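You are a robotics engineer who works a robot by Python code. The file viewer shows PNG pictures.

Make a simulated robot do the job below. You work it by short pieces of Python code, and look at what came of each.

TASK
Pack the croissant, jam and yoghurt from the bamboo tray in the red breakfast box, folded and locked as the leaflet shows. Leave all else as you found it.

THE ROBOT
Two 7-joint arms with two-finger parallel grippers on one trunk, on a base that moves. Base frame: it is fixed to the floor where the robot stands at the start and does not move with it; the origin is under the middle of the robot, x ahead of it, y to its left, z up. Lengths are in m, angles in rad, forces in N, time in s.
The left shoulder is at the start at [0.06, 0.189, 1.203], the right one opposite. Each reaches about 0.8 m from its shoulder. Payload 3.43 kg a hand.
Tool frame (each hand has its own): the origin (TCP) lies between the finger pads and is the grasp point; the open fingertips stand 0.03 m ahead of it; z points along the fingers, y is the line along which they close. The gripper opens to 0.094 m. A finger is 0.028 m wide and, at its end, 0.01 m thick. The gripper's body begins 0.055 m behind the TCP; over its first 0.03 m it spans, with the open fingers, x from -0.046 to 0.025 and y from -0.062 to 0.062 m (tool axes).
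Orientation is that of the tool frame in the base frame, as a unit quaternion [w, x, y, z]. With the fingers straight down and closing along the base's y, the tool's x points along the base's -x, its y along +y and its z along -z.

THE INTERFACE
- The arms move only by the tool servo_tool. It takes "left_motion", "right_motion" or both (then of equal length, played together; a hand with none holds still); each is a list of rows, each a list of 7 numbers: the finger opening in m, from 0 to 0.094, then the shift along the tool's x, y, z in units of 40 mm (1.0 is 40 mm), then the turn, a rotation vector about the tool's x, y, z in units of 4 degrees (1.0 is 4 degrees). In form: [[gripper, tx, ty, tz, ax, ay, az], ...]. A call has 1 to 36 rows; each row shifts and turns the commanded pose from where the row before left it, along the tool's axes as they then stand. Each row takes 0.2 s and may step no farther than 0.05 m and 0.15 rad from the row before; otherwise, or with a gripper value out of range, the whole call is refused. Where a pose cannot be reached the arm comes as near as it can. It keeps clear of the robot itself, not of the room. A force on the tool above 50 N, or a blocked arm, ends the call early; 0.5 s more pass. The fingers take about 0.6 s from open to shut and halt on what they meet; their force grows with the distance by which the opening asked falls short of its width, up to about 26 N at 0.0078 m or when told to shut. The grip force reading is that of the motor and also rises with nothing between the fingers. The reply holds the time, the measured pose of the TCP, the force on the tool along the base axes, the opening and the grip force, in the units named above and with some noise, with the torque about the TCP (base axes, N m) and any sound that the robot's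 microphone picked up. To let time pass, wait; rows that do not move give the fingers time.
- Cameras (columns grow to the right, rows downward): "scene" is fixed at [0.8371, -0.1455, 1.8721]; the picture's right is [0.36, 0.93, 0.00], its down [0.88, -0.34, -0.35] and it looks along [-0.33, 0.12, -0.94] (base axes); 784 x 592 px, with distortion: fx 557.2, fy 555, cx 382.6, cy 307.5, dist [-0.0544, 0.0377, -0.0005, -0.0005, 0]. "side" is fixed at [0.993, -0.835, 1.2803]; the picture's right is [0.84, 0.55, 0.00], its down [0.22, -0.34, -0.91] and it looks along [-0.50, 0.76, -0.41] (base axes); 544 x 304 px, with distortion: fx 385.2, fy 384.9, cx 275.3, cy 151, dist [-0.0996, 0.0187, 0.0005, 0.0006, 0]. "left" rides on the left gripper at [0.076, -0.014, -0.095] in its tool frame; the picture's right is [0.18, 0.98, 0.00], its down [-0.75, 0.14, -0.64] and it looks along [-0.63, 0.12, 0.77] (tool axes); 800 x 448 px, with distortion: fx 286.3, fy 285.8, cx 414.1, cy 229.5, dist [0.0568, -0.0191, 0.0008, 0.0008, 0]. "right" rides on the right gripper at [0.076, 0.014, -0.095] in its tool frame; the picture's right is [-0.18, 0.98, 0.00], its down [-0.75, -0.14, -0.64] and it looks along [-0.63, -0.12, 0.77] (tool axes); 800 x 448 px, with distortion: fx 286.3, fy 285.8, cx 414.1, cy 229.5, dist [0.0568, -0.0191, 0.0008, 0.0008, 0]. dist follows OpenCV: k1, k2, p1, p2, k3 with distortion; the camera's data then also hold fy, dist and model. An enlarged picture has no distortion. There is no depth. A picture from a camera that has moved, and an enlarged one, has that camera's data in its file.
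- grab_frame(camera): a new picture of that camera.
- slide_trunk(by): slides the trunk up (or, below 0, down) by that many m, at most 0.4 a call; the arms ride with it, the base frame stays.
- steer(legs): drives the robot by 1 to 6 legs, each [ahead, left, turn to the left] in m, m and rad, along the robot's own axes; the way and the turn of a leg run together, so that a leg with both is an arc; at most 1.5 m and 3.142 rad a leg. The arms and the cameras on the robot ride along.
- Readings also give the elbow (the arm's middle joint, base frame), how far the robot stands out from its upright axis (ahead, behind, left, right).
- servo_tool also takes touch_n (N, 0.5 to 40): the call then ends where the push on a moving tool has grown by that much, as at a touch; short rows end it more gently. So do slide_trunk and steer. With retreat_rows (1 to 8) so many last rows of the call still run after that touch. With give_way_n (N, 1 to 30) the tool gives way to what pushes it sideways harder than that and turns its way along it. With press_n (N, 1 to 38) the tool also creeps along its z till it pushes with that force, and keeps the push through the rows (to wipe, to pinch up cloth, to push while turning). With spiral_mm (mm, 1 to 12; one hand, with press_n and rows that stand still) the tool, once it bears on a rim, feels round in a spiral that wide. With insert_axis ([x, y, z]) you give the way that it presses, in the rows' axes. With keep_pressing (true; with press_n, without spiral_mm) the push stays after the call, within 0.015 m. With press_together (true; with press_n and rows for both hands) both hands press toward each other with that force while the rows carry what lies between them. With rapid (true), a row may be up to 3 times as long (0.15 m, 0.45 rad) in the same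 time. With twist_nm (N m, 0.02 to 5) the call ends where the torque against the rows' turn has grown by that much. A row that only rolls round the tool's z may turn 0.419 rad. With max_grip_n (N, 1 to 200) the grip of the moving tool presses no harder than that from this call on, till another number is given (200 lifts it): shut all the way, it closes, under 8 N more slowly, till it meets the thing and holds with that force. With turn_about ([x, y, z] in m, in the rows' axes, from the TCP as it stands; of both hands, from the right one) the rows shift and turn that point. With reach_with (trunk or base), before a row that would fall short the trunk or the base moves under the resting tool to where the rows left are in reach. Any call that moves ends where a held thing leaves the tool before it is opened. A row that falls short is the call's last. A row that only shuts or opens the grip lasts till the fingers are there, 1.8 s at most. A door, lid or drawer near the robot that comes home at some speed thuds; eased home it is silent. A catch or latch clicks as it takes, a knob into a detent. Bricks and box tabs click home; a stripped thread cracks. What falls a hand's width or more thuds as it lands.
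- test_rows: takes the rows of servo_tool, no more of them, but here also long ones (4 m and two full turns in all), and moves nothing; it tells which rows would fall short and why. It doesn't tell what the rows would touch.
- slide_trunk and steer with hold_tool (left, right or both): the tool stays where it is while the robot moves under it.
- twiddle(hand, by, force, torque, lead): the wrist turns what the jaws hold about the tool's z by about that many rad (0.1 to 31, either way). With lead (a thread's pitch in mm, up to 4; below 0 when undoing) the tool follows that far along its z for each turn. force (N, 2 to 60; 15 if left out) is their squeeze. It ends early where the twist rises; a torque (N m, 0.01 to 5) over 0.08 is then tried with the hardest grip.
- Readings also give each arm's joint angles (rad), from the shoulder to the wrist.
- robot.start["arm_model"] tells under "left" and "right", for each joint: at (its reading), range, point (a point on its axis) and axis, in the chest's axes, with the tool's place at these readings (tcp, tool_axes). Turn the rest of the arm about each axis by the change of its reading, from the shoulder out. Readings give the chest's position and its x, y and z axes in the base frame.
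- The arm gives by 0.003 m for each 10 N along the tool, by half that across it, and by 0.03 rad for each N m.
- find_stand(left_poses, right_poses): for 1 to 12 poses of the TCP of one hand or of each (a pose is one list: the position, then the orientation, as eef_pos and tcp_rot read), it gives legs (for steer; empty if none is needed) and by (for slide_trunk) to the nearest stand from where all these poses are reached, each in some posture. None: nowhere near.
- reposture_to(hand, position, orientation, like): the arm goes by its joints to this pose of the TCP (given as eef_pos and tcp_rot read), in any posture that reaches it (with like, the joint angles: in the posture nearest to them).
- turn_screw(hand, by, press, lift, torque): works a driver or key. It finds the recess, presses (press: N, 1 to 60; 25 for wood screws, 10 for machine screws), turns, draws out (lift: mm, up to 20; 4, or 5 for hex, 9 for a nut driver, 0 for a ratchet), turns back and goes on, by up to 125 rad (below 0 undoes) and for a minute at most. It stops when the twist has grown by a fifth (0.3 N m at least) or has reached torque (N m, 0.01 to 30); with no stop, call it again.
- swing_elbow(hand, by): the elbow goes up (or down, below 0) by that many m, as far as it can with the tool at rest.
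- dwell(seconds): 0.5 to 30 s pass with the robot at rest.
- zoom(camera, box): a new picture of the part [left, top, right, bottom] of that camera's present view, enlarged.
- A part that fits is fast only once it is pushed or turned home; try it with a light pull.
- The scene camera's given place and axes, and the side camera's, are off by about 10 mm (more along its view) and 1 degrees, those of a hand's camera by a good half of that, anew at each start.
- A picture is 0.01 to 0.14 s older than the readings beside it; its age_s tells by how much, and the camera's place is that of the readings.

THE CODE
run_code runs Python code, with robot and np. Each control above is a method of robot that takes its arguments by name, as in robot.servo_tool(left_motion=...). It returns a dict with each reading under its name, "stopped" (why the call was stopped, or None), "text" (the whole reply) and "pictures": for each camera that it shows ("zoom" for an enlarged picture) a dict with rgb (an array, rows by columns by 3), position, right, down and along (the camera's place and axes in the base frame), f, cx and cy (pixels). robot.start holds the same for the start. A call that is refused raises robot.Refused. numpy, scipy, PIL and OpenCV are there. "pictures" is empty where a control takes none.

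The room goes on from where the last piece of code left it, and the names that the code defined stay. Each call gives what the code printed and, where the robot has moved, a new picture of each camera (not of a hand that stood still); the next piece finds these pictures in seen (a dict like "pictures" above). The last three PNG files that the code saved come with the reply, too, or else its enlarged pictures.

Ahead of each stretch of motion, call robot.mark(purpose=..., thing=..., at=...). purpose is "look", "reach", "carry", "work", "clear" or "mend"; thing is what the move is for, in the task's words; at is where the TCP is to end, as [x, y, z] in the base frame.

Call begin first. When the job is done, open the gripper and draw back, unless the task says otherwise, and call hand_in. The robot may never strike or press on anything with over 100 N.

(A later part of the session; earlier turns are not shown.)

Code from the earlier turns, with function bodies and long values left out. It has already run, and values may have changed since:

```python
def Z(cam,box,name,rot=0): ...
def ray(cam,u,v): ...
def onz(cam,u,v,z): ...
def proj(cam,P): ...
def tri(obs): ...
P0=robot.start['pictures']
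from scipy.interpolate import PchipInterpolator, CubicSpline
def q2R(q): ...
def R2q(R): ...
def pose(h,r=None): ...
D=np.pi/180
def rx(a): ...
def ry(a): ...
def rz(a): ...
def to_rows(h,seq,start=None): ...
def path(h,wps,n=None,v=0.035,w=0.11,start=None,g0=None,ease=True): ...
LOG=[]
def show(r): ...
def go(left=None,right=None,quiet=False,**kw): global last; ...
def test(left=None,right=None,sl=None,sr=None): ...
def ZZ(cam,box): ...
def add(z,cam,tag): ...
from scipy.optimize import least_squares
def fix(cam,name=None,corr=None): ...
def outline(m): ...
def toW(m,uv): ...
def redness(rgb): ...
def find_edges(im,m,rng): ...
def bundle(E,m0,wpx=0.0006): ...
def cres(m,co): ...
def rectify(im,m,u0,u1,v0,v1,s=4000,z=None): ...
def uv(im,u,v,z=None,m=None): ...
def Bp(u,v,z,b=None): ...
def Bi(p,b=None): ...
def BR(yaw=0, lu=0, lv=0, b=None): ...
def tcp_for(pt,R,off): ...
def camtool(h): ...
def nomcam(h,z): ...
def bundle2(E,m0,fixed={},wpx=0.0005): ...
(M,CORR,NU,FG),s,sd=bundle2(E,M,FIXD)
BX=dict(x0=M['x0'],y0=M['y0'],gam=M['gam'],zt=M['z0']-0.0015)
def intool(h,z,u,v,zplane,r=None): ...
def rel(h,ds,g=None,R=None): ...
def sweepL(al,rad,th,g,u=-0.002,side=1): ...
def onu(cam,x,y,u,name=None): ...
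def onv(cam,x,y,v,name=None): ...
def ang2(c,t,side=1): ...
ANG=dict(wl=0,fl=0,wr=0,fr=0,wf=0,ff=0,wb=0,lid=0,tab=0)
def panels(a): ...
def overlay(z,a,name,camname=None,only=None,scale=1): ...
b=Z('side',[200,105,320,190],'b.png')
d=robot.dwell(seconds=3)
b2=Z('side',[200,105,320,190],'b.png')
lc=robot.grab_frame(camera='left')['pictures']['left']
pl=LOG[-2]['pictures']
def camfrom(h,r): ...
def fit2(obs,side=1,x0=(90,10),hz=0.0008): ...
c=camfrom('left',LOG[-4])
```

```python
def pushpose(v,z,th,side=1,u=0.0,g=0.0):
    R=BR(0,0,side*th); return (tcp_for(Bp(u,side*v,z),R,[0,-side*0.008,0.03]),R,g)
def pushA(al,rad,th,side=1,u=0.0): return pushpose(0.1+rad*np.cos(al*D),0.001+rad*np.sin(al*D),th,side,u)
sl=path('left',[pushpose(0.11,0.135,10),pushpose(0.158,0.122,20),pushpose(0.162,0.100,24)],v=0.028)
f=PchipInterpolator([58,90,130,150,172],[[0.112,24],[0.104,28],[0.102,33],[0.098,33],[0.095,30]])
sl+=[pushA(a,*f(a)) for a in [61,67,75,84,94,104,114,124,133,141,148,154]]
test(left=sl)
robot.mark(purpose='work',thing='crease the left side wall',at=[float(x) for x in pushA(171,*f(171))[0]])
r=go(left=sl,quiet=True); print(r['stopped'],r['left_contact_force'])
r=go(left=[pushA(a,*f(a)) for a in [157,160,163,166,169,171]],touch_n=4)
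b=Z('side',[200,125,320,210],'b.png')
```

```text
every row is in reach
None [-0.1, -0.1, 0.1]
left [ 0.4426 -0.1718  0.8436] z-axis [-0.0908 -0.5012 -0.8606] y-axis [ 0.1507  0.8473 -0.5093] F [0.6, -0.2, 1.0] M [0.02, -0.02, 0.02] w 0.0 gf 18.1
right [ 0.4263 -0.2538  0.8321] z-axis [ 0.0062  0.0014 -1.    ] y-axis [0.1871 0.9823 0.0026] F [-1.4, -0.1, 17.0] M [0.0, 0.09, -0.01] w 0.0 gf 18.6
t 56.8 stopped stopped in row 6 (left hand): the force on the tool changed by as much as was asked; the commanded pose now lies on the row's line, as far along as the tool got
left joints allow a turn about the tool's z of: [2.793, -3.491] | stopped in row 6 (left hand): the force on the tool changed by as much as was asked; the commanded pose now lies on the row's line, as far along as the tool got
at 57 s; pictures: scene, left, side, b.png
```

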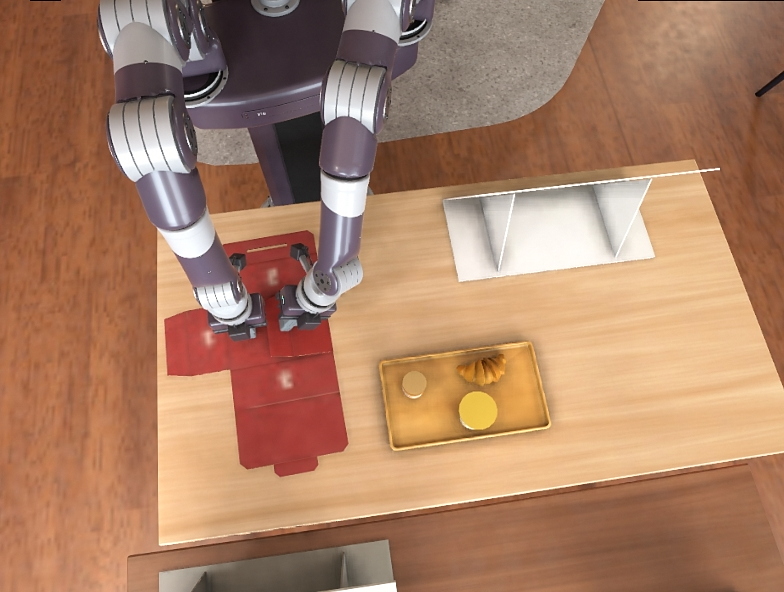

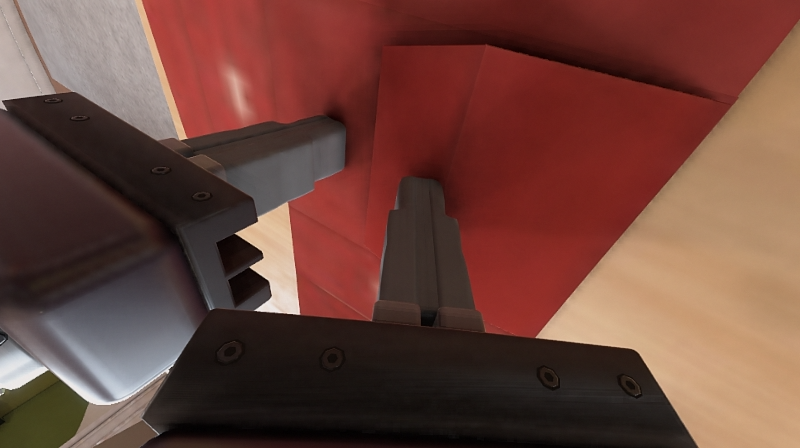

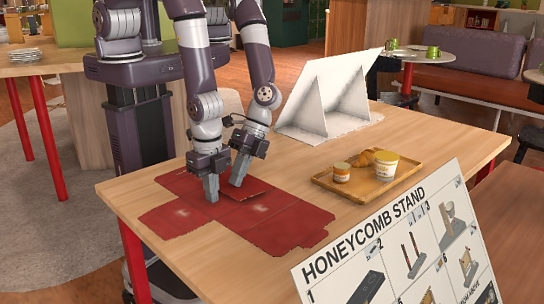

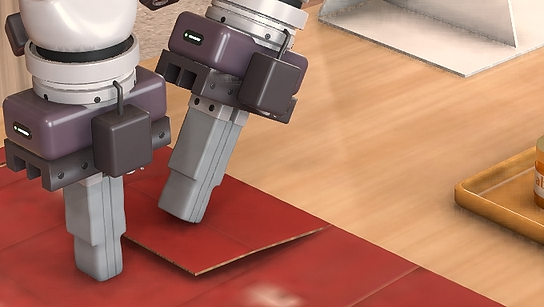

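```python
c=seen['left']
fit2([(c,'left','b',-.068,734,104),(c,'left','c',-.068,486,45),(c,'left','t',-.058,383,47),(b,'side','c',.068,255,251),(b,'side','t',.058,195,275),(b,'side','b',.068,327,229)],x0=(165,10))
p,R=pose('left'); print(Bi(p+R@[0,-0.008,0.03]))
f=PchipInterpolator([58,90,130,150,172],[[0.112,24],[0.104,28],[0.102,33],[0.098,33],[0.095,30]])
sl=[pushA(a,*f(a)) for a in [167,161,152,142,131,120,109,99,90,82,75,70,67]]
robot.mark(purpose='clear',thing='left side wall',at=[float(x) for x in sl[-1][0]])
r=go(left=sl)
b=Z('side',[200,105,320,190],'b.png')
```

```text
[172.5172  10.2677] [ 1.8 -0.1  2.2 -0.9  1.4 -1.8  0.3 -0.4 -0.1 -1.3  3.6 -3.8]
[-0.0001  0.0077  0.0216]
left [ 0.468  -0.0407  0.9261] z-axis [-0.0757 -0.4202 -0.9043] y-axis [ 0.1646  0.8892 -0.4269] F [-0.3, -0.3, -0.2] M [0.02, -0.01, 0.0] w 0.0 gf 18.1
right [ 0.4264 -0.2538  0.8321] z-axis [ 0.0062  0.0014 -1.    ] y-axis [0.1871 0.9823 0.0026] F [-0.6, -1.1, 16.0] M [0.02, 0.08, -0.02] w 0.0 gf 18.6
t 59.8 stopped None
left joints allow a turn about the tool's z of: [2.618, -3.491]
at 60 s; pictures: scene, left, side, b.png
```

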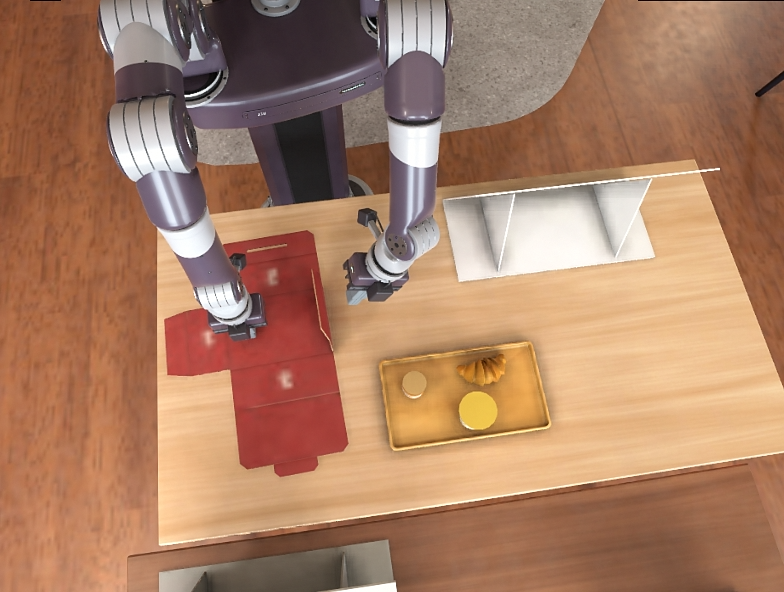

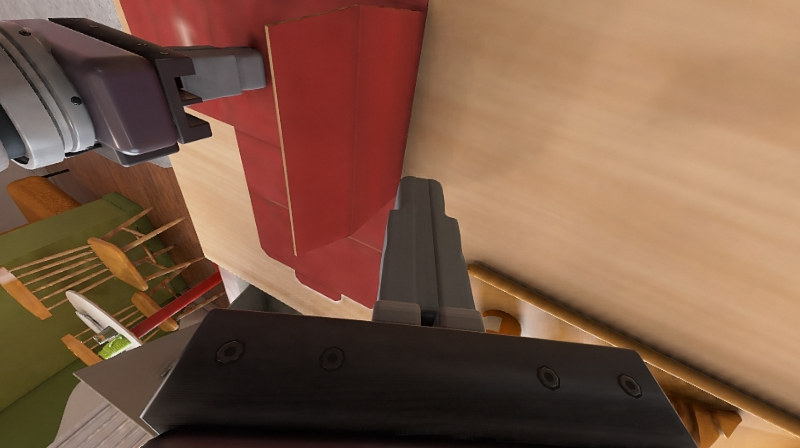

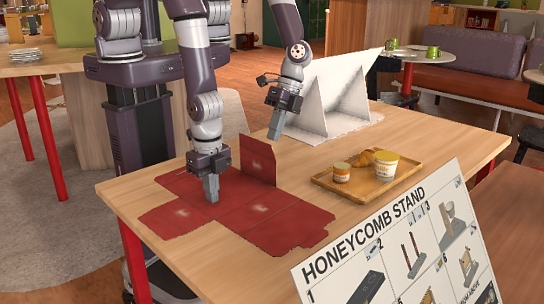

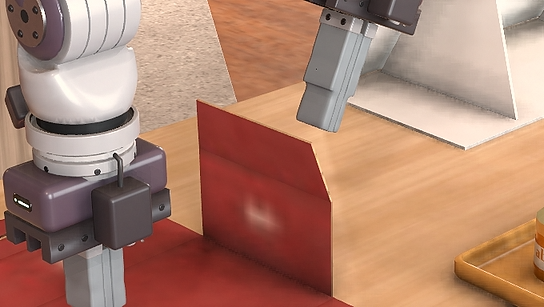

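```python
c=seen['left']
x=fit2([(c,'left','c',-.068,358,6),(c,'left','t',-.058,268,26),(c,'left','t',.058,297,255),(b,'side','c',.068,331,202),(b,'side','t',.058,311,143),(b,'side','t',-.058,197,99)],x0=(90,10))
ANG.update(wl=x[0],fl=x[1]); overlay(b,ANG,'b.png','side',scale=2)
```

```text
[91.7975  9.4565] [ 0.9 -1.3 -0.2 -0.2 -0.5  0.4 -0.5 -0.5 -0.1 -1.1 -0.7 -1.1]
at 60 s; pictures: b.png
```

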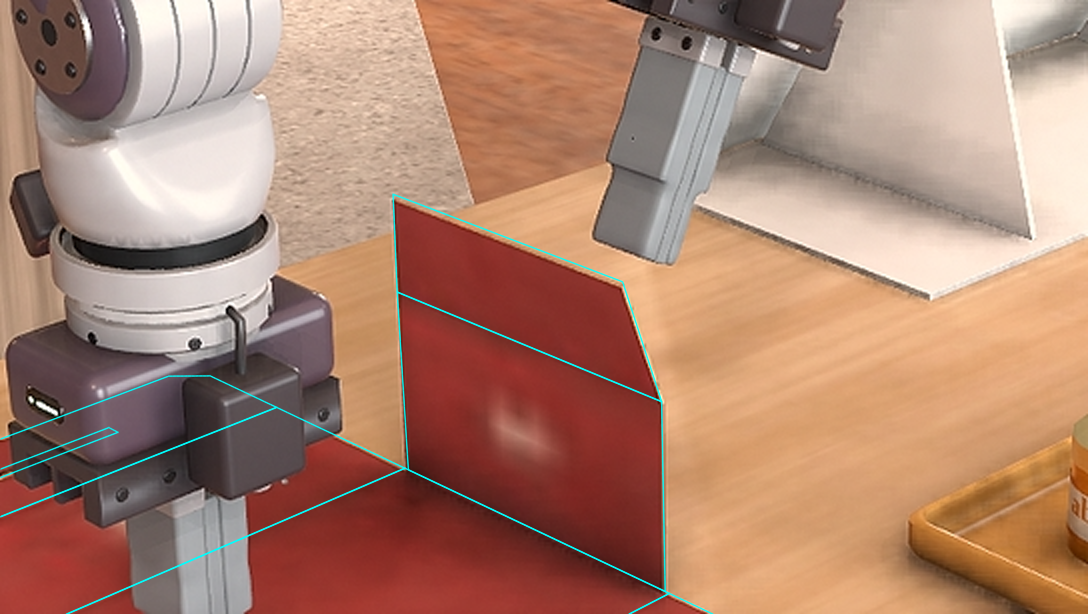

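```python
RH=BR(0,0,0); RRr=BR(0,0,-2.0); offAr=np.array([0,-0.047,0.03])
tip=lambda u,v,z,R,g=0.0,off=(0,0,0.03):(tcp_for(Bp(u,v,z),R,off),R,g)
sl=path('left',[tip(0,0.135,0.135,BR(0,0,16)),tip(0,0.085,0.148,BR(0,0,7)),tip(0,0.043,0.125,BR(0,0,1)),tip(0,0.040,0.06,RH),tip(0,0.040,0.010,RH)],n=14,v=0.03)
sr=path('right',[tip(0,-0.056,0.02,RH,0.01),tip(0,-0.13,0.035,BR(0,0,-1),0.07),tip(0,-0.2245,0.02,RRr,0.094,offAr),tip(0,-0.2245,0.009,RRr,0.094,offAr)],n=11,v=0.03)
test(left=sl,right=sr)
robot.mark(purpose='reach',thing='right side wall of the red box',at=[float(x) for x in sr[-1][0]])
r=go(left=sl,right=sr)
p,R=pose('right'); print('A',Bi(p+R@offAr),'B',Bi(p+R@[0,0.047,0.03])); p,R=pose('left'); print(Bi(p+R@[0,0,0.03]))
a=Z('right',[210,130,370,250],'a.png')
```

```text
every row is in reach
left [ 0.4438 -0.1625  0.8385] z-axis [-0.0033  0.0083 -1.    ] y-axis [0.1773 0.9841 0.0076] F [0.5, 0.0, -0.5] M [0.01, 0.01, 0.0] w 0.0 gf 17.9
right [ 0.4042 -0.3771  0.8372] z-axis [ 0.0008  0.0301 -0.9995] y-axis [0.1873 0.9819 0.0297] F [0.4, 0.4, 0.5] M [-0.01, -0.01, 0.0] w 0.0934 gf 0.0
t 63.7 stopped None
left joints allow a turn about the tool's z of: [3.491, -2.443] | right joints allow a turn about the tool's z of: [3.316, -2.618]
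A [-0.0013 -0.2251  0.0055] B [-0.0007 -0.1312  0.0083]
[-0.0008  0.0394  0.0082]
at 64 s; pictures: scene, right, left, side, a.png
```

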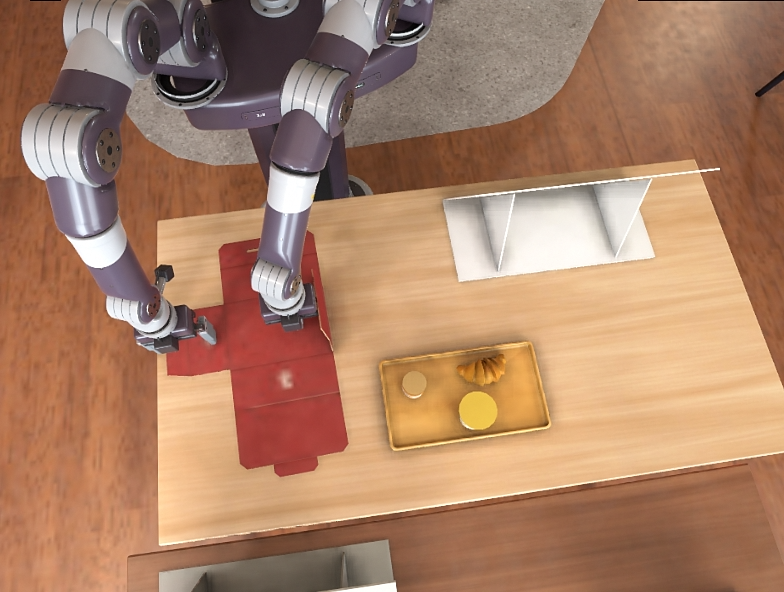

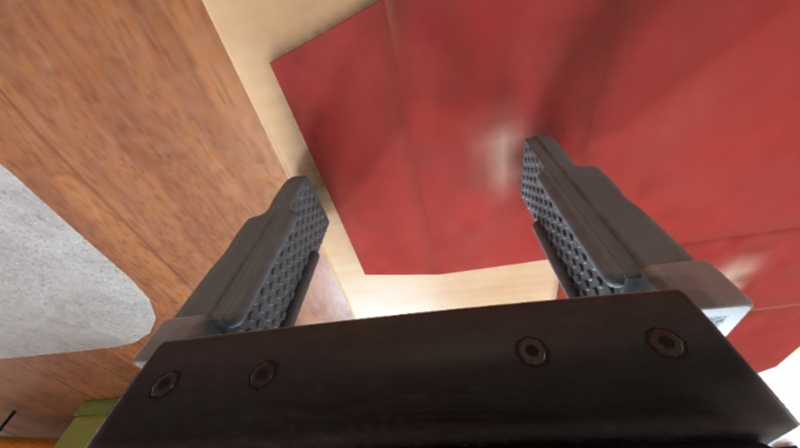

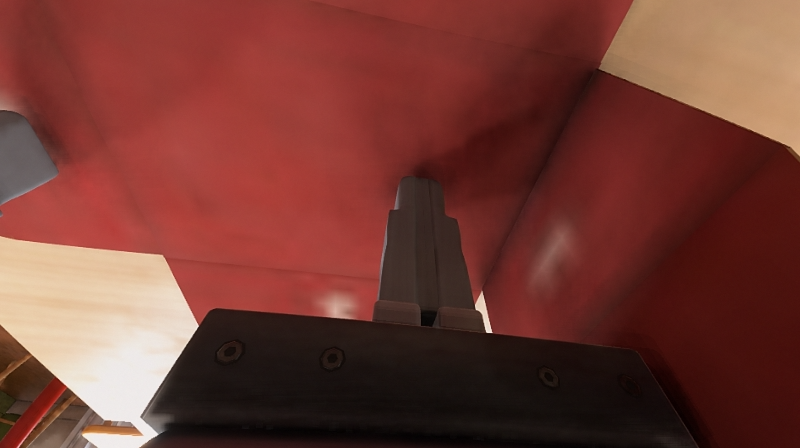

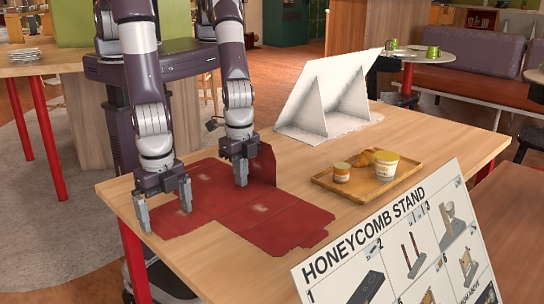

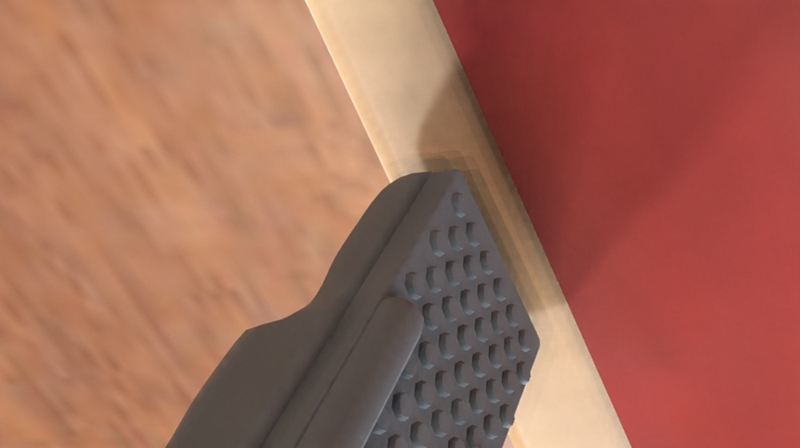

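```python
robot.mark(purpose='work',thing='hold down the base of the red box',at=[float(x) for x in tip(0,0.04,0.0015,RH)[0]])
r=go(left=[tip(0,0.040,z,RH) for z in (0.005,0.003,0.0015,0.0,-0.0015,-0.003)],touch_n=3,quiet=True); print(r['stopped'])
r=robot.servo_tool(left_motion=[[0,0,0,0,0,0,0]]*3,press_n=16,keep_pressing=True); last=r
robot.mark(purpose='reach',thing='edge of the right side flap',at=[float(x) for x in tip(0,-0.2235,0,RRr,0.094,offAr)[0]])
r=go(right=[tip(-0.001,-0.224,z,BR(0,0,-2.1),0.094,offAr) for z in np.arange(0.004,-0.005,-0.0008)],touch_n=3)
p,R=pose('right'); print('A',Bi(p+R@offAr),'B',Bi(p+R@[0,0.047,0.03])); p,R=pose('left'); print(Bi(p+R@[0,0,0.03]))
a=Z('right',[210,130,370,250],'a.png'); b=Z('side',[115,195,185,245],'b.png')
```

```text
stopped in row 6 (left hand): the force on the tool changed by as much as was asked; the commanded pose now lies on the row's line, as far along as the tool got
left [ 0.4451 -0.1627  0.8314] z-axis [-0.0002 -0.002  -1.    ] y-axis [ 0.1871  0.9823 -0.002 ] F [-3.3, 5.2, 16.3] M [0.16, 0.14, -0.03] w 0.0 gf 18.7
right [ 0.4039 -0.3761  0.8319] z-axis [ 0.0034  0.0378 -0.9993] y-axis [0.1772 0.9834 0.0378] F [-0.3, -0.2, 0.1] M [-0.02, 0.0, 0.0] w 0.0934 gf 0.1
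t 68.6 stopped stopped in row 10 (right hand): the force on the tool changed by as much as was asked; the commanded pose now lies on the row's line, as far along as the tool got
right joints allow a turn about the tool's z of: [3.491, -2.443] | stopped in row 10 (right hand): the force on the tool changed by as much as was asked; the commanded pose now lies on the row's line, as far along as the tool got
A [-0.0013 -0.2239 -0.0002] B [-0.0016 -0.13    0.0034]
[0.0006 0.0392 0.0011]
at 69 s; pictures: scene, right, left, side, a.png, b.png
```

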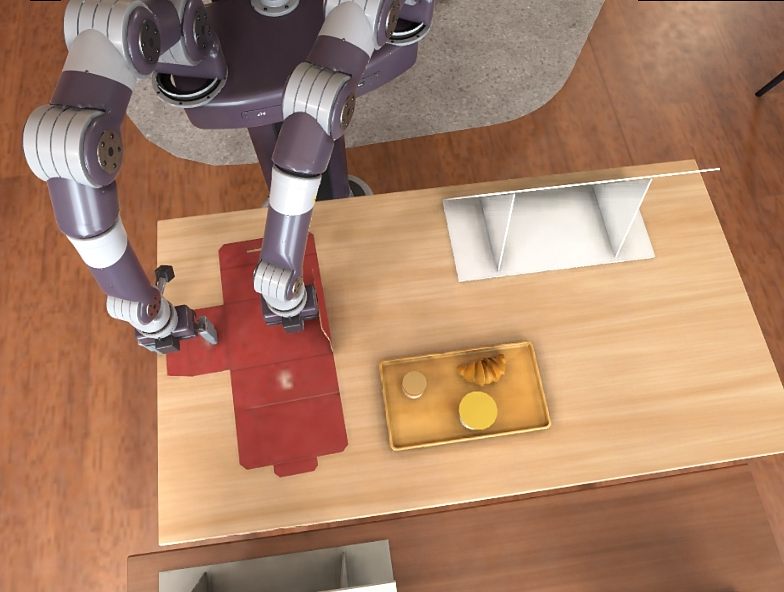

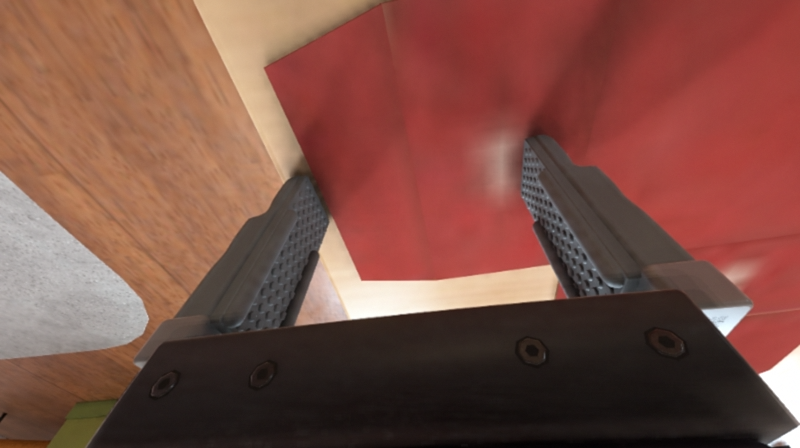

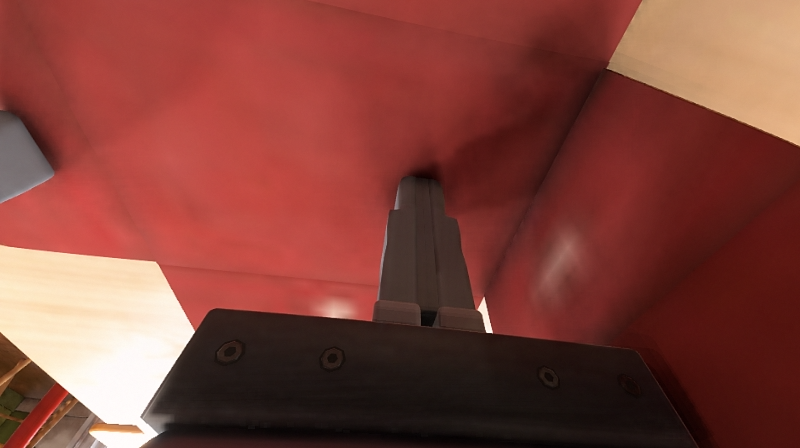

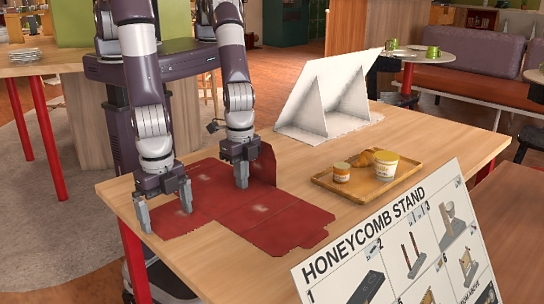

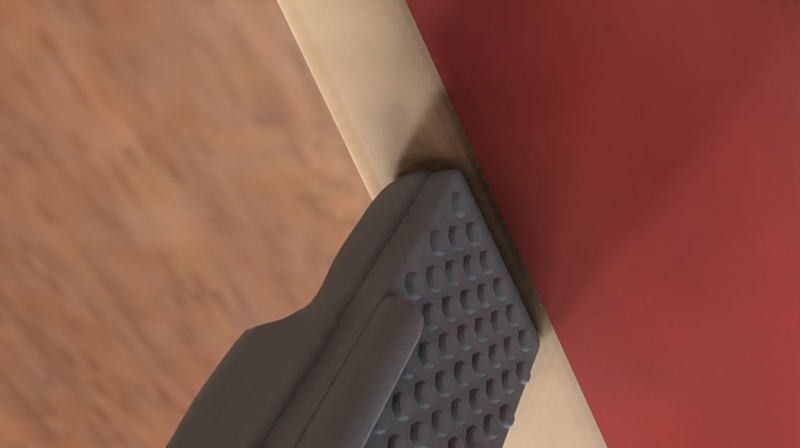

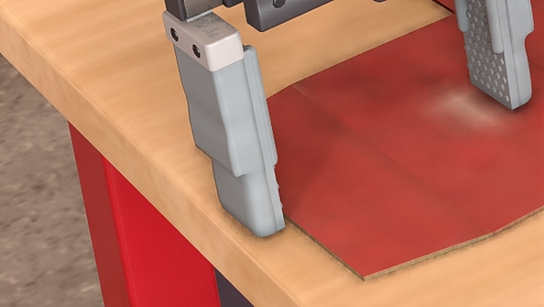

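```python
robot.mark(purpose='work',thing='fold up the right side wall',at=[float(x) for x in pose('right')[0]+[0,0.002,0.009]])
p,R=pose('right')
r=go(right=[(p,R,g) for g in (0.088,0.0808,0.0808,0.0808)])
Fv=(rz(-BX['gam'])@np.array(r['right_contact_force']))[1]; print('Fv',Fv)
if Fv<-4.5:
    ds=[(0,(0.08*e+e*e/0.12),e) for e in [0.0015,0.004,0.007,0.009]]
    r=go(right=rel('right',ds))
p,R=pose('right'); print('A',Bi(p+R@[0,-r['right_width']/2,0.03]))
a=Z('right',[210,130,370,250],'a.png'); b=Z('side',[115,195,185,245],'b.png')
```

```text
left [ 0.4455 -0.1628  0.8314] z-axis [ 0.0018 -0.0022 -1.    ] y-axis [ 0.1871  0.9823 -0.0018] F [-2.5, 5.1, 15.7] M [0.18, 0.07, -0.05] w 0.0 gf 18.0
right [ 0.4043 -0.3775  0.8322] z-axis [ 0.0126  0.029  -0.9995] y-axis [0.1751 0.9841 0.0308] F [0.8, -6.1, -0.9] M [-0.18, 0.01, 0.02] w 0.082 gf 3.1
t 69.9 stopped None
right joints allow a turn about the tool's z of: [3.491, -2.443]
Fv -5.854770779989859
left [ 0.4456 -0.1627  0.8314] z-axis [ 0.0018 -0.0022 -1.    ] y-axis [ 0.1871  0.9823 -0.0018] F [-1.0, 3.1, 14.3] M [0.11, 0.07, -0.02] w 0.0 gf 18.0
right [ 0.4042 -0.3752  0.8405] z-axis [ 0.013   0.033  -0.9994] y-axis [0.1751 0.9839 0.0347] F [0.2, -0.2, 0.1] M [-0.03, 0.04, -0.01] w 0.0809 gf 0.0
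t 71.2 stopped None
right joints allow a turn about the tool's z of: [3.491, -2.443]
A [-0.0007 -0.2166  0.0088]
at 71 s; pictures: scene, right, side, a.png, b.png
```

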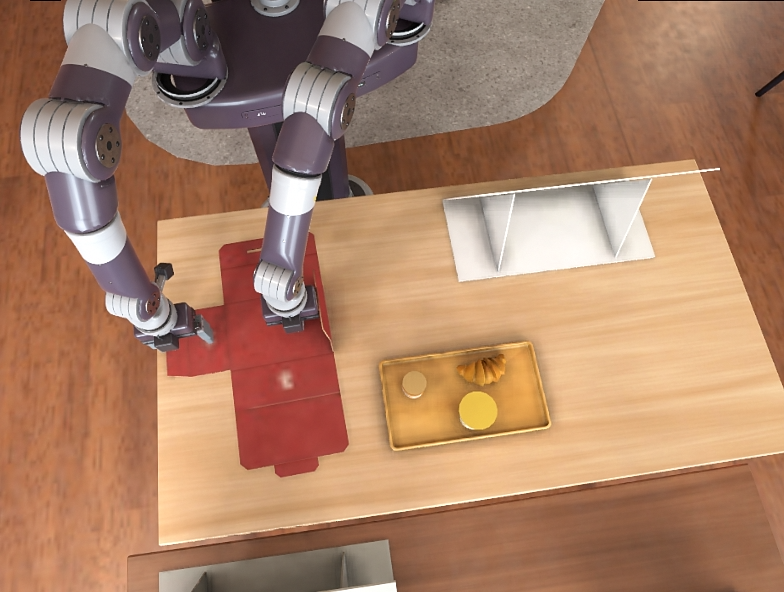

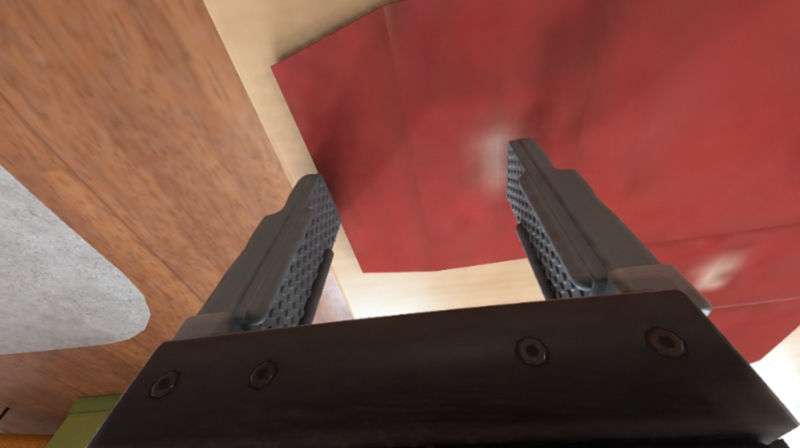

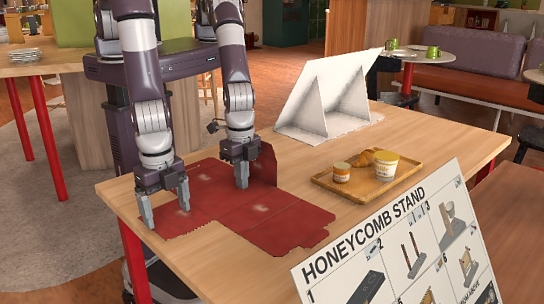

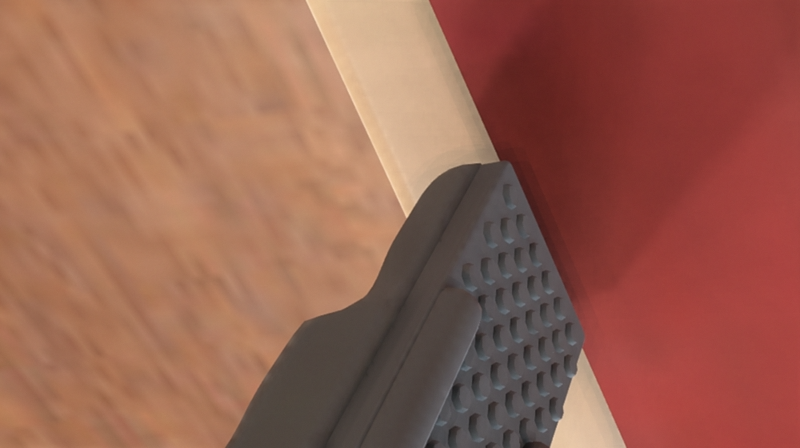

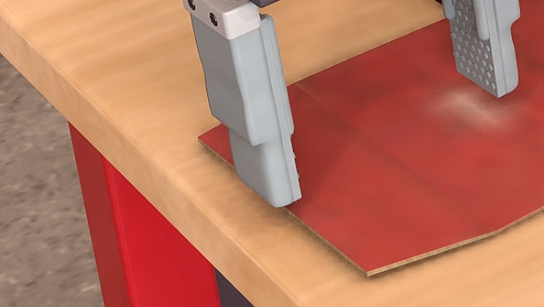

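```python
robot.mark(purpose='mend',thing='edge of the right side flap',at=[float(x) for x in tip(0,-0.224,0,RRr,0.094,offAr)[0]])
R1=BR(0,0,-2.0)
seq=[tip(-0.001,-0.2235,0.008,R1,0.094,offAr)]+[tip(-0.001,-0.224,z,R1,0.094,offAr) for z in [0.006]+list(np.arange(0.004,-0.005,-0.0008))]
r=go(right=seq,touch_n=3,quiet=True); print(r['stopped'],r['right_contact_force'])
p,R=pose('right'); print('A',Bi(p+R@offAr),'B',Bi(p+R@[0,0.047,0.03]))
a=Z('right',[210,130,370,250],'a.png')
robot.mark(purpose='work',thing='fold up the right side wall',at=[float(x) for x in p])
r=go(right=[(p+[0,0,-0.0007],R,g) for g in (0.088,0.0808,0.0808,0.0808)])
p,R=pose('right'); print('A',Bi(p+R@[0,-r['right_width']/2,0.03]))
c=Z('right',[210,130,370,250],'c.png'); b=Z('side',[115,195,185,245],'b.png')
```

```text
stopped in row 12 (right hand): the force on the tool changed by as much as was asked; the commanded pose now lies on the row's line, as far along as the tool got [0.5, 0.1, 1.2]
A [-0.0022 -0.2243  0.0008] B [-0.002  -0.1304  0.0044]
left [ 0.4456 -0.1616  0.8327] z-axis [ 0.002  -0.0002 -1.    ] y-axis [0.1871 0.9823 0.0002] F [-0.4, 4.7, 15.1] M [0.2, 0.1, -0.05] w 0.0 gf 17.7
right [ 0.4053 -0.3773  0.8319] z-axis [-0.005   0.0326 -0.9995] y-axis [0.1852 0.9822 0.0311] F [-1.8, -4.8, 1.2] M [-0.2, 0.03, 0.01] w 0.0816 gf 2.5
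t 75.5 stopped None
right joints allow a turn about the tool's z of: [3.316, -2.443]
A [-0.0002 -0.2189  0.0003]
at 76 s; pictures: scene, right, side, a.png, c.png, b.png
```

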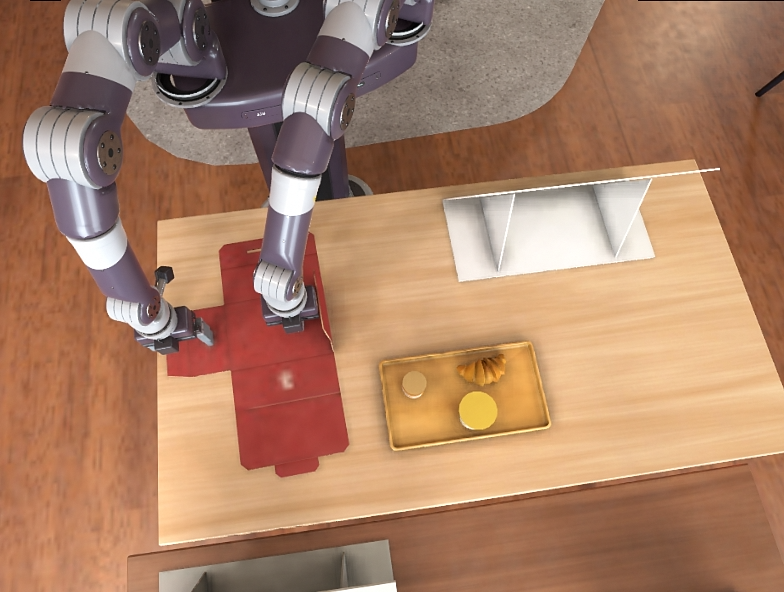

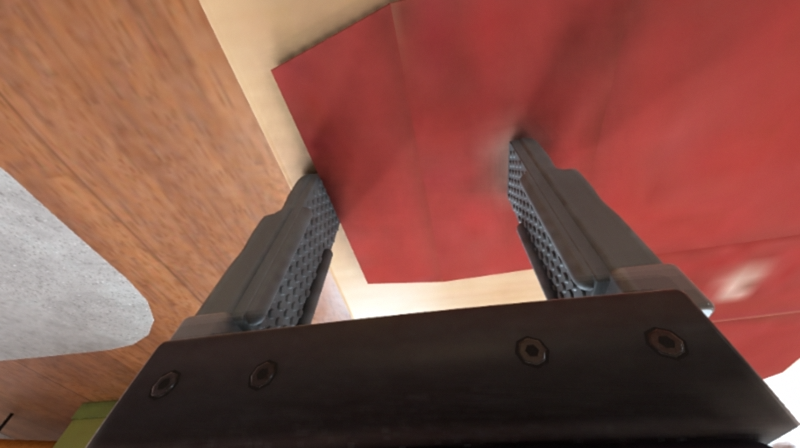

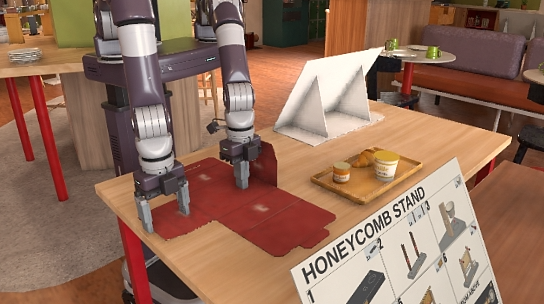

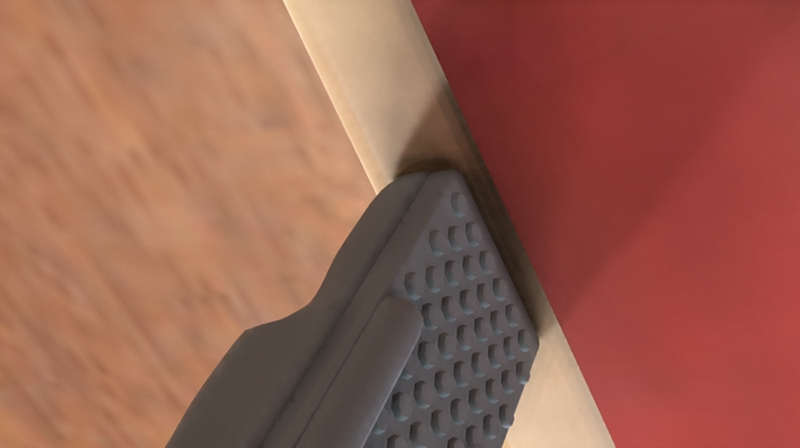

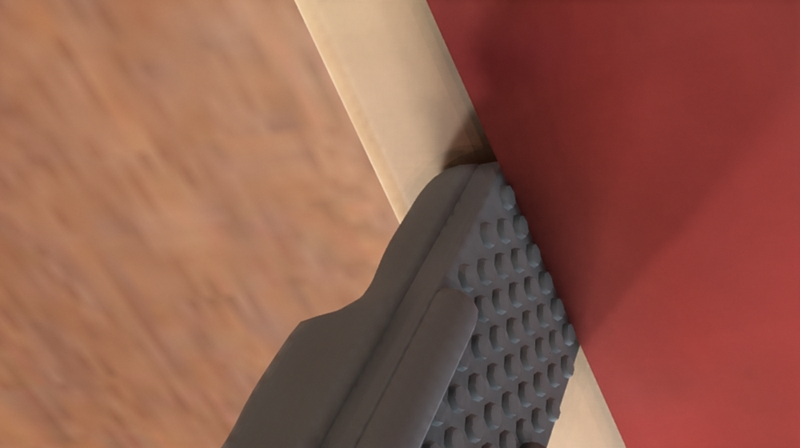

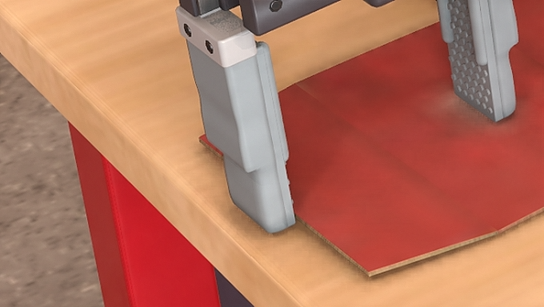

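```python
ds=[(0,(0.15*e+e*e/0.09),e) for e in [0.0015,0.004,0.007,0.009]]
r=go(right=rel('right',ds),quiet=True)
Fv=(rz(-BX['gam'])@np.array(r['right_contact_force']))[1]; print('Fv',Fv)
if Fv<-3:
    p,R=pose('right'); A=Bi(p+R@[0,-0.0808/2,0.03]); a0=np.arctan2(A[2]-0.001,-A[1]-0.1)/D; r0=np.hypot(A[2]-0.001,-A[1]-0.1); print(a0,r0)
    K=np.array([[a0,r0,1.7,0.0808],[12,r0,5,0.0808],[22,r0,11,0.0808],[32,r0-0.002,16,0.0808],[45,0.110,21,0.0808],[60,0.103,27,0.07]])
    f=PchipInterpolator(K[:,0],K[:,1:])
    sr=[sweepL(a,*f(a),u=0,side=-1) for a in [6.5,9,12,16,20,24,28,32,36,41,47,53,57,60]]
    robot.mark(purpose='work',thing='fold up the right side wall',at=[float(x) for x in sr[-1][0]])
    r=go(right=sr)
b=Z('side',[120,140,260,245],'b.png')
```

```text
Fv -8.111129350272606
4.42932641899948 0.11731175411361404
left [ 0.4458 -0.1615  0.8327] z-axis [ 0.0038 -0.0024 -1.    ] y-axis [ 0.1851  0.9827 -0.0016] F [0.3, 4.8, 15.0] M [0.11, 0.05, -0.01] w 0.0 gf 18.2
right [ 0.4135 -0.3322  0.9313] z-axis [ 0.0873  0.4506 -0.8884] y-axis [0.1571 0.8745 0.459 ] F [-0.9, -1.1, 0.7] M [-0.04, 0.03, -0.04] w 0.0702 gf 0.4
t 79.7 stopped None
right joints allow a turn about the tool's z of: [4.014, -2.094]
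at 80 s; pictures: scene, right, side, b.png
```

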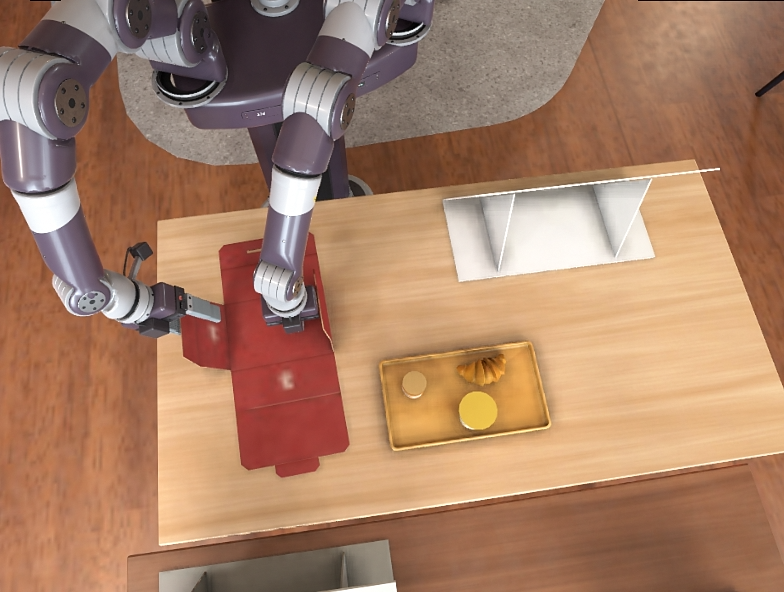

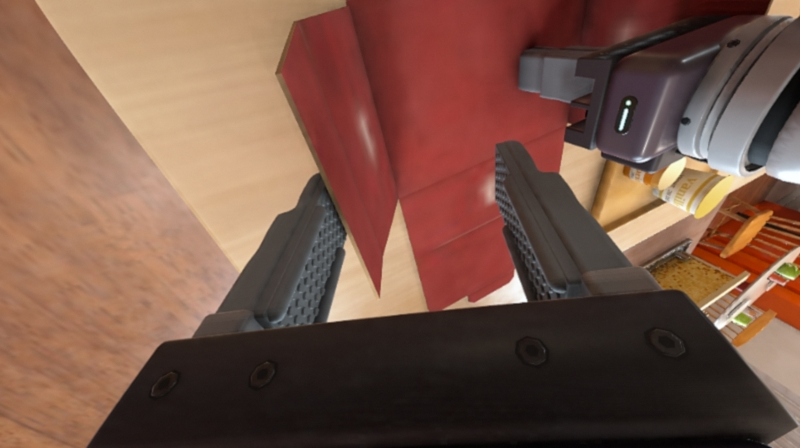

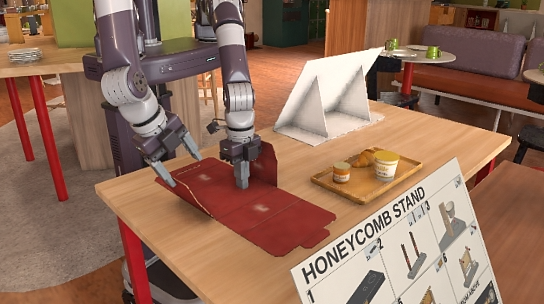

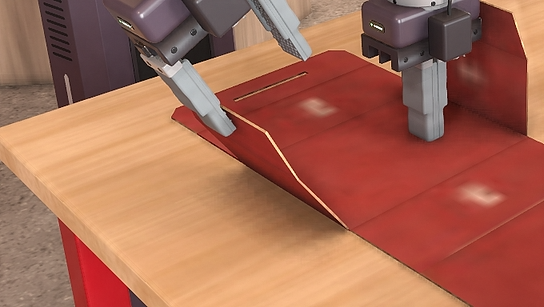

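```python
def refit(ims,segs,rng=0.005,upd=True):
    m=dict(M); m.update(x0=BX['x0'],y0=BX['y0'],gam=BX['gam'])
    for it in range(2):
        Es=[(im,[e for e in find_edges(im,m,rng if it==0 else 0.003) if e[0] in segs]) for im in ims]
        sg=outline(m)
        def res(x):
            mm=dict(m); mm.update(x0=x[0],y0=x[1],gam=x[2]); r=[]
            for im,e in Es:
                if not e: continue
                cam=fix(im); I=np.array([k[0] for k in e]); T_=np.array([k[1] for k in e])[:,None]; X=np.array([k[2] for k in e]); sc=np.array([k[3] for k in e])
                a,b=sg[I,0],sg[I,1]; q=a+(b-a)*T_
                p0=proj(cam,toW(mm,q)); p1=proj(cam,toW(mm,q+(b-a)*0.01)); tt=p1-p0; tt/=np.linalg.norm(tt,axis=1)[:,None]
                r.append(((X-p0)[:,0]*-tt[:,1]+(X-p0)[:,1]*tt[:,0])/sc)
            return np.concatenate(r)
        s=least_squares(res,[m['x0'],m['y0'],m['gam']],loss='soft_l1',f_scale=0.5,x_scale=0.01)
        m.update(x0=s.x[0],y0=s.x[1],gam=s.x[2])
    print('fit',s.x,'n',[len(e) for _,e in Es],'rms mm',np.sqrt(np.mean(s.fun**2)).round(2),'shift',Bi([s.x[0],s.x[1],0.8])[:2],'dgam',(s.x[2]-BX['gam'])/D)
    if upd: BX.update(x0=s.x[0],y0=s.x[1],gam=s.x[2])
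FRONT=[0,1,23,24,25]; BACK=[7,8,9,10,11,12,13,14,15,16,17]
refit([ZZ('scene',[190,330,400,488]),ZZ('scene',[190,215,350,335]),ZZ('side',[130,150,340,268])],FRONT+BACK)
c=seen['right']
x=fit2([(c,'right','c',-.068,295,22),(c,'right','t',-.058,279,71),(c,'right','t',.058,380,297),(b,'side','c',.068,301,185),(b,'side','t',.058,268,133),(b,'side','b',.068,348,229)],side=-1,x0=(56,15))
```

```text
fit [ 0.4391 -0.2009 -0.1761] n [96, 56, 149] rms mm 0.33 shift [0.0016 0.0006] dgam 0.32749619906190264
[56.5955 14.8638] [-2.4  0.7  0.3  1.9 -0.1  3.1 -2.9 -4.6 -0.8 -2.9 -0.1 -0.4]
at 80 s; pictures: 169_zoom.png, 170_zoom.png, 171_zoom.png
```

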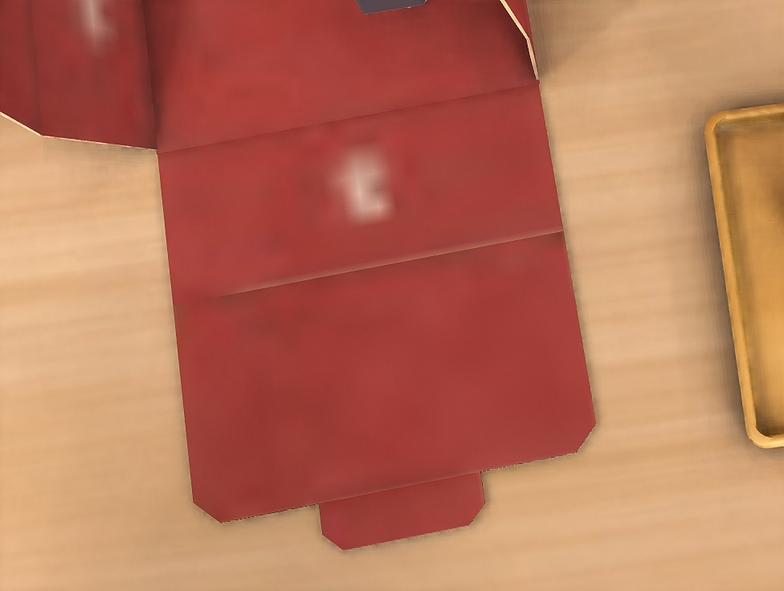

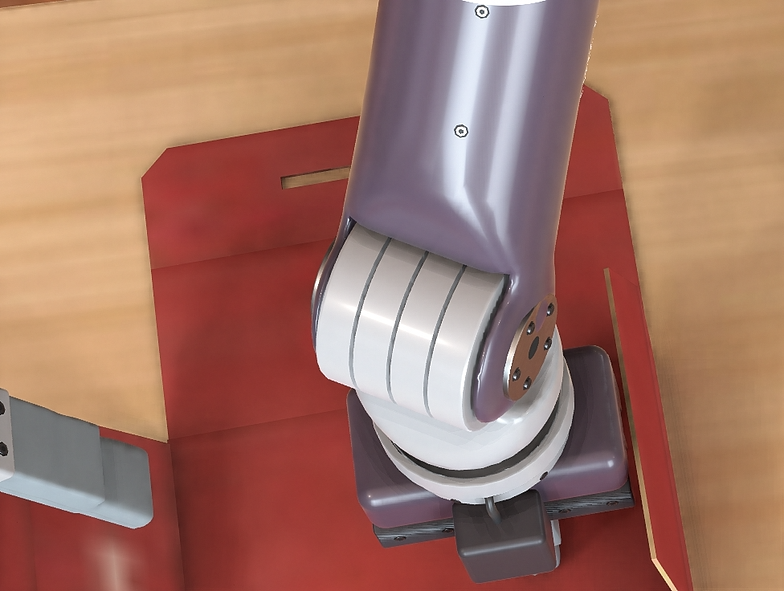

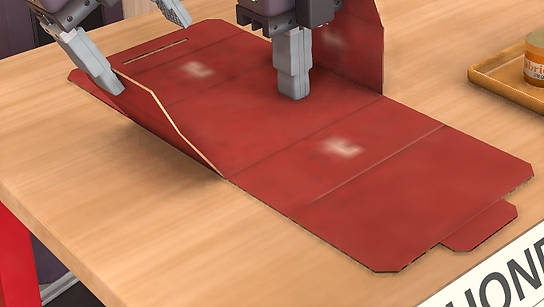

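```python
def wallpush(om,th,g,side,s=0.028,phi=14,u=0.0):
    ps=(om+phi)*D; C=np.array([0.1+0.075*np.cos(om*D),0.0008+0.075*np.sin(om*D)])
    n=np.array([np.sin(ps),-np.cos(ps)]); A=C+s*np.array([np.cos(ps),np.sin(ps)])+n*(0.0008+max(0,-0.01*np.sin(ps+th*D)))
    R=BR(0,0,side*th); return (tcp_for(Bp(u,side*A[0],A[1]),R,[0,side*g/2,0.03]),R,g)
p,R=pose('right'); print(p,wallpush(56.6,27,0.07,-1)[0])
K=[(60,29,.062),(66,32,.05),(74,36,.04),(83,41,.032),(92,45,.028),(101,49,.026),(109,52,.026),(115,54,.026),(120,55,.022),(123,55,.005),(126,55,0),(130,55,0),(136,54,0),(143,53,0),(150,52,0),(156,51,0)]
sr=[wallpush(*k,-1) for k in K]
sr2=[wallpush(om,50,0,-1) for om in (159,162,165,167.5,169.5,171)]
test(right=sr+sr2)
robot.mark(purpose='work',thing='crease the right side wall',at=[float(x) for x in sr2[-1][0]])
r=go(right=sr,quiet=True); print(r['stopped'],r['right_contact_force'],Bi(pose('right')[0])-Bi(sr[-1][0]))
if r['stopped'] is None: r=go(right=sr2,touch_n=3.5)
b=Z('side',[160,140,300,220],'b.png')
```

```text
[ 0.4135 -0.3322  0.9313] [ 0.4156 -0.3326  0.9325]
right hand would fall short: row 6, 7, 9 (row 6: joint 3, 6 at its end (1 is at the shoulder); short by 0.012 m and 0.087 rad; another posture of the arm reaches the last pose; with reach_with the robot looks for a place from which the rows are in reach)
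None [-0.9, 0.2, -0.7] [-0.0021 -0.0722  0.0708]
Traceback (most recent call last):
  File "code50", line 13, in <module>
    if r['stopped'] is None: r=go(right=sr2,touch_n=3.5)
                               ~~^^^^^^^^^^^^^^^^^^^^^^^
  File "code6", line 48, in go
    r=robot.servo_tool(**args,**kw); last=r; LOG.append(r)
Refused: row 1 steps farther than a row can; nothing moved
at 82 s; pictures: scene, right, side
```

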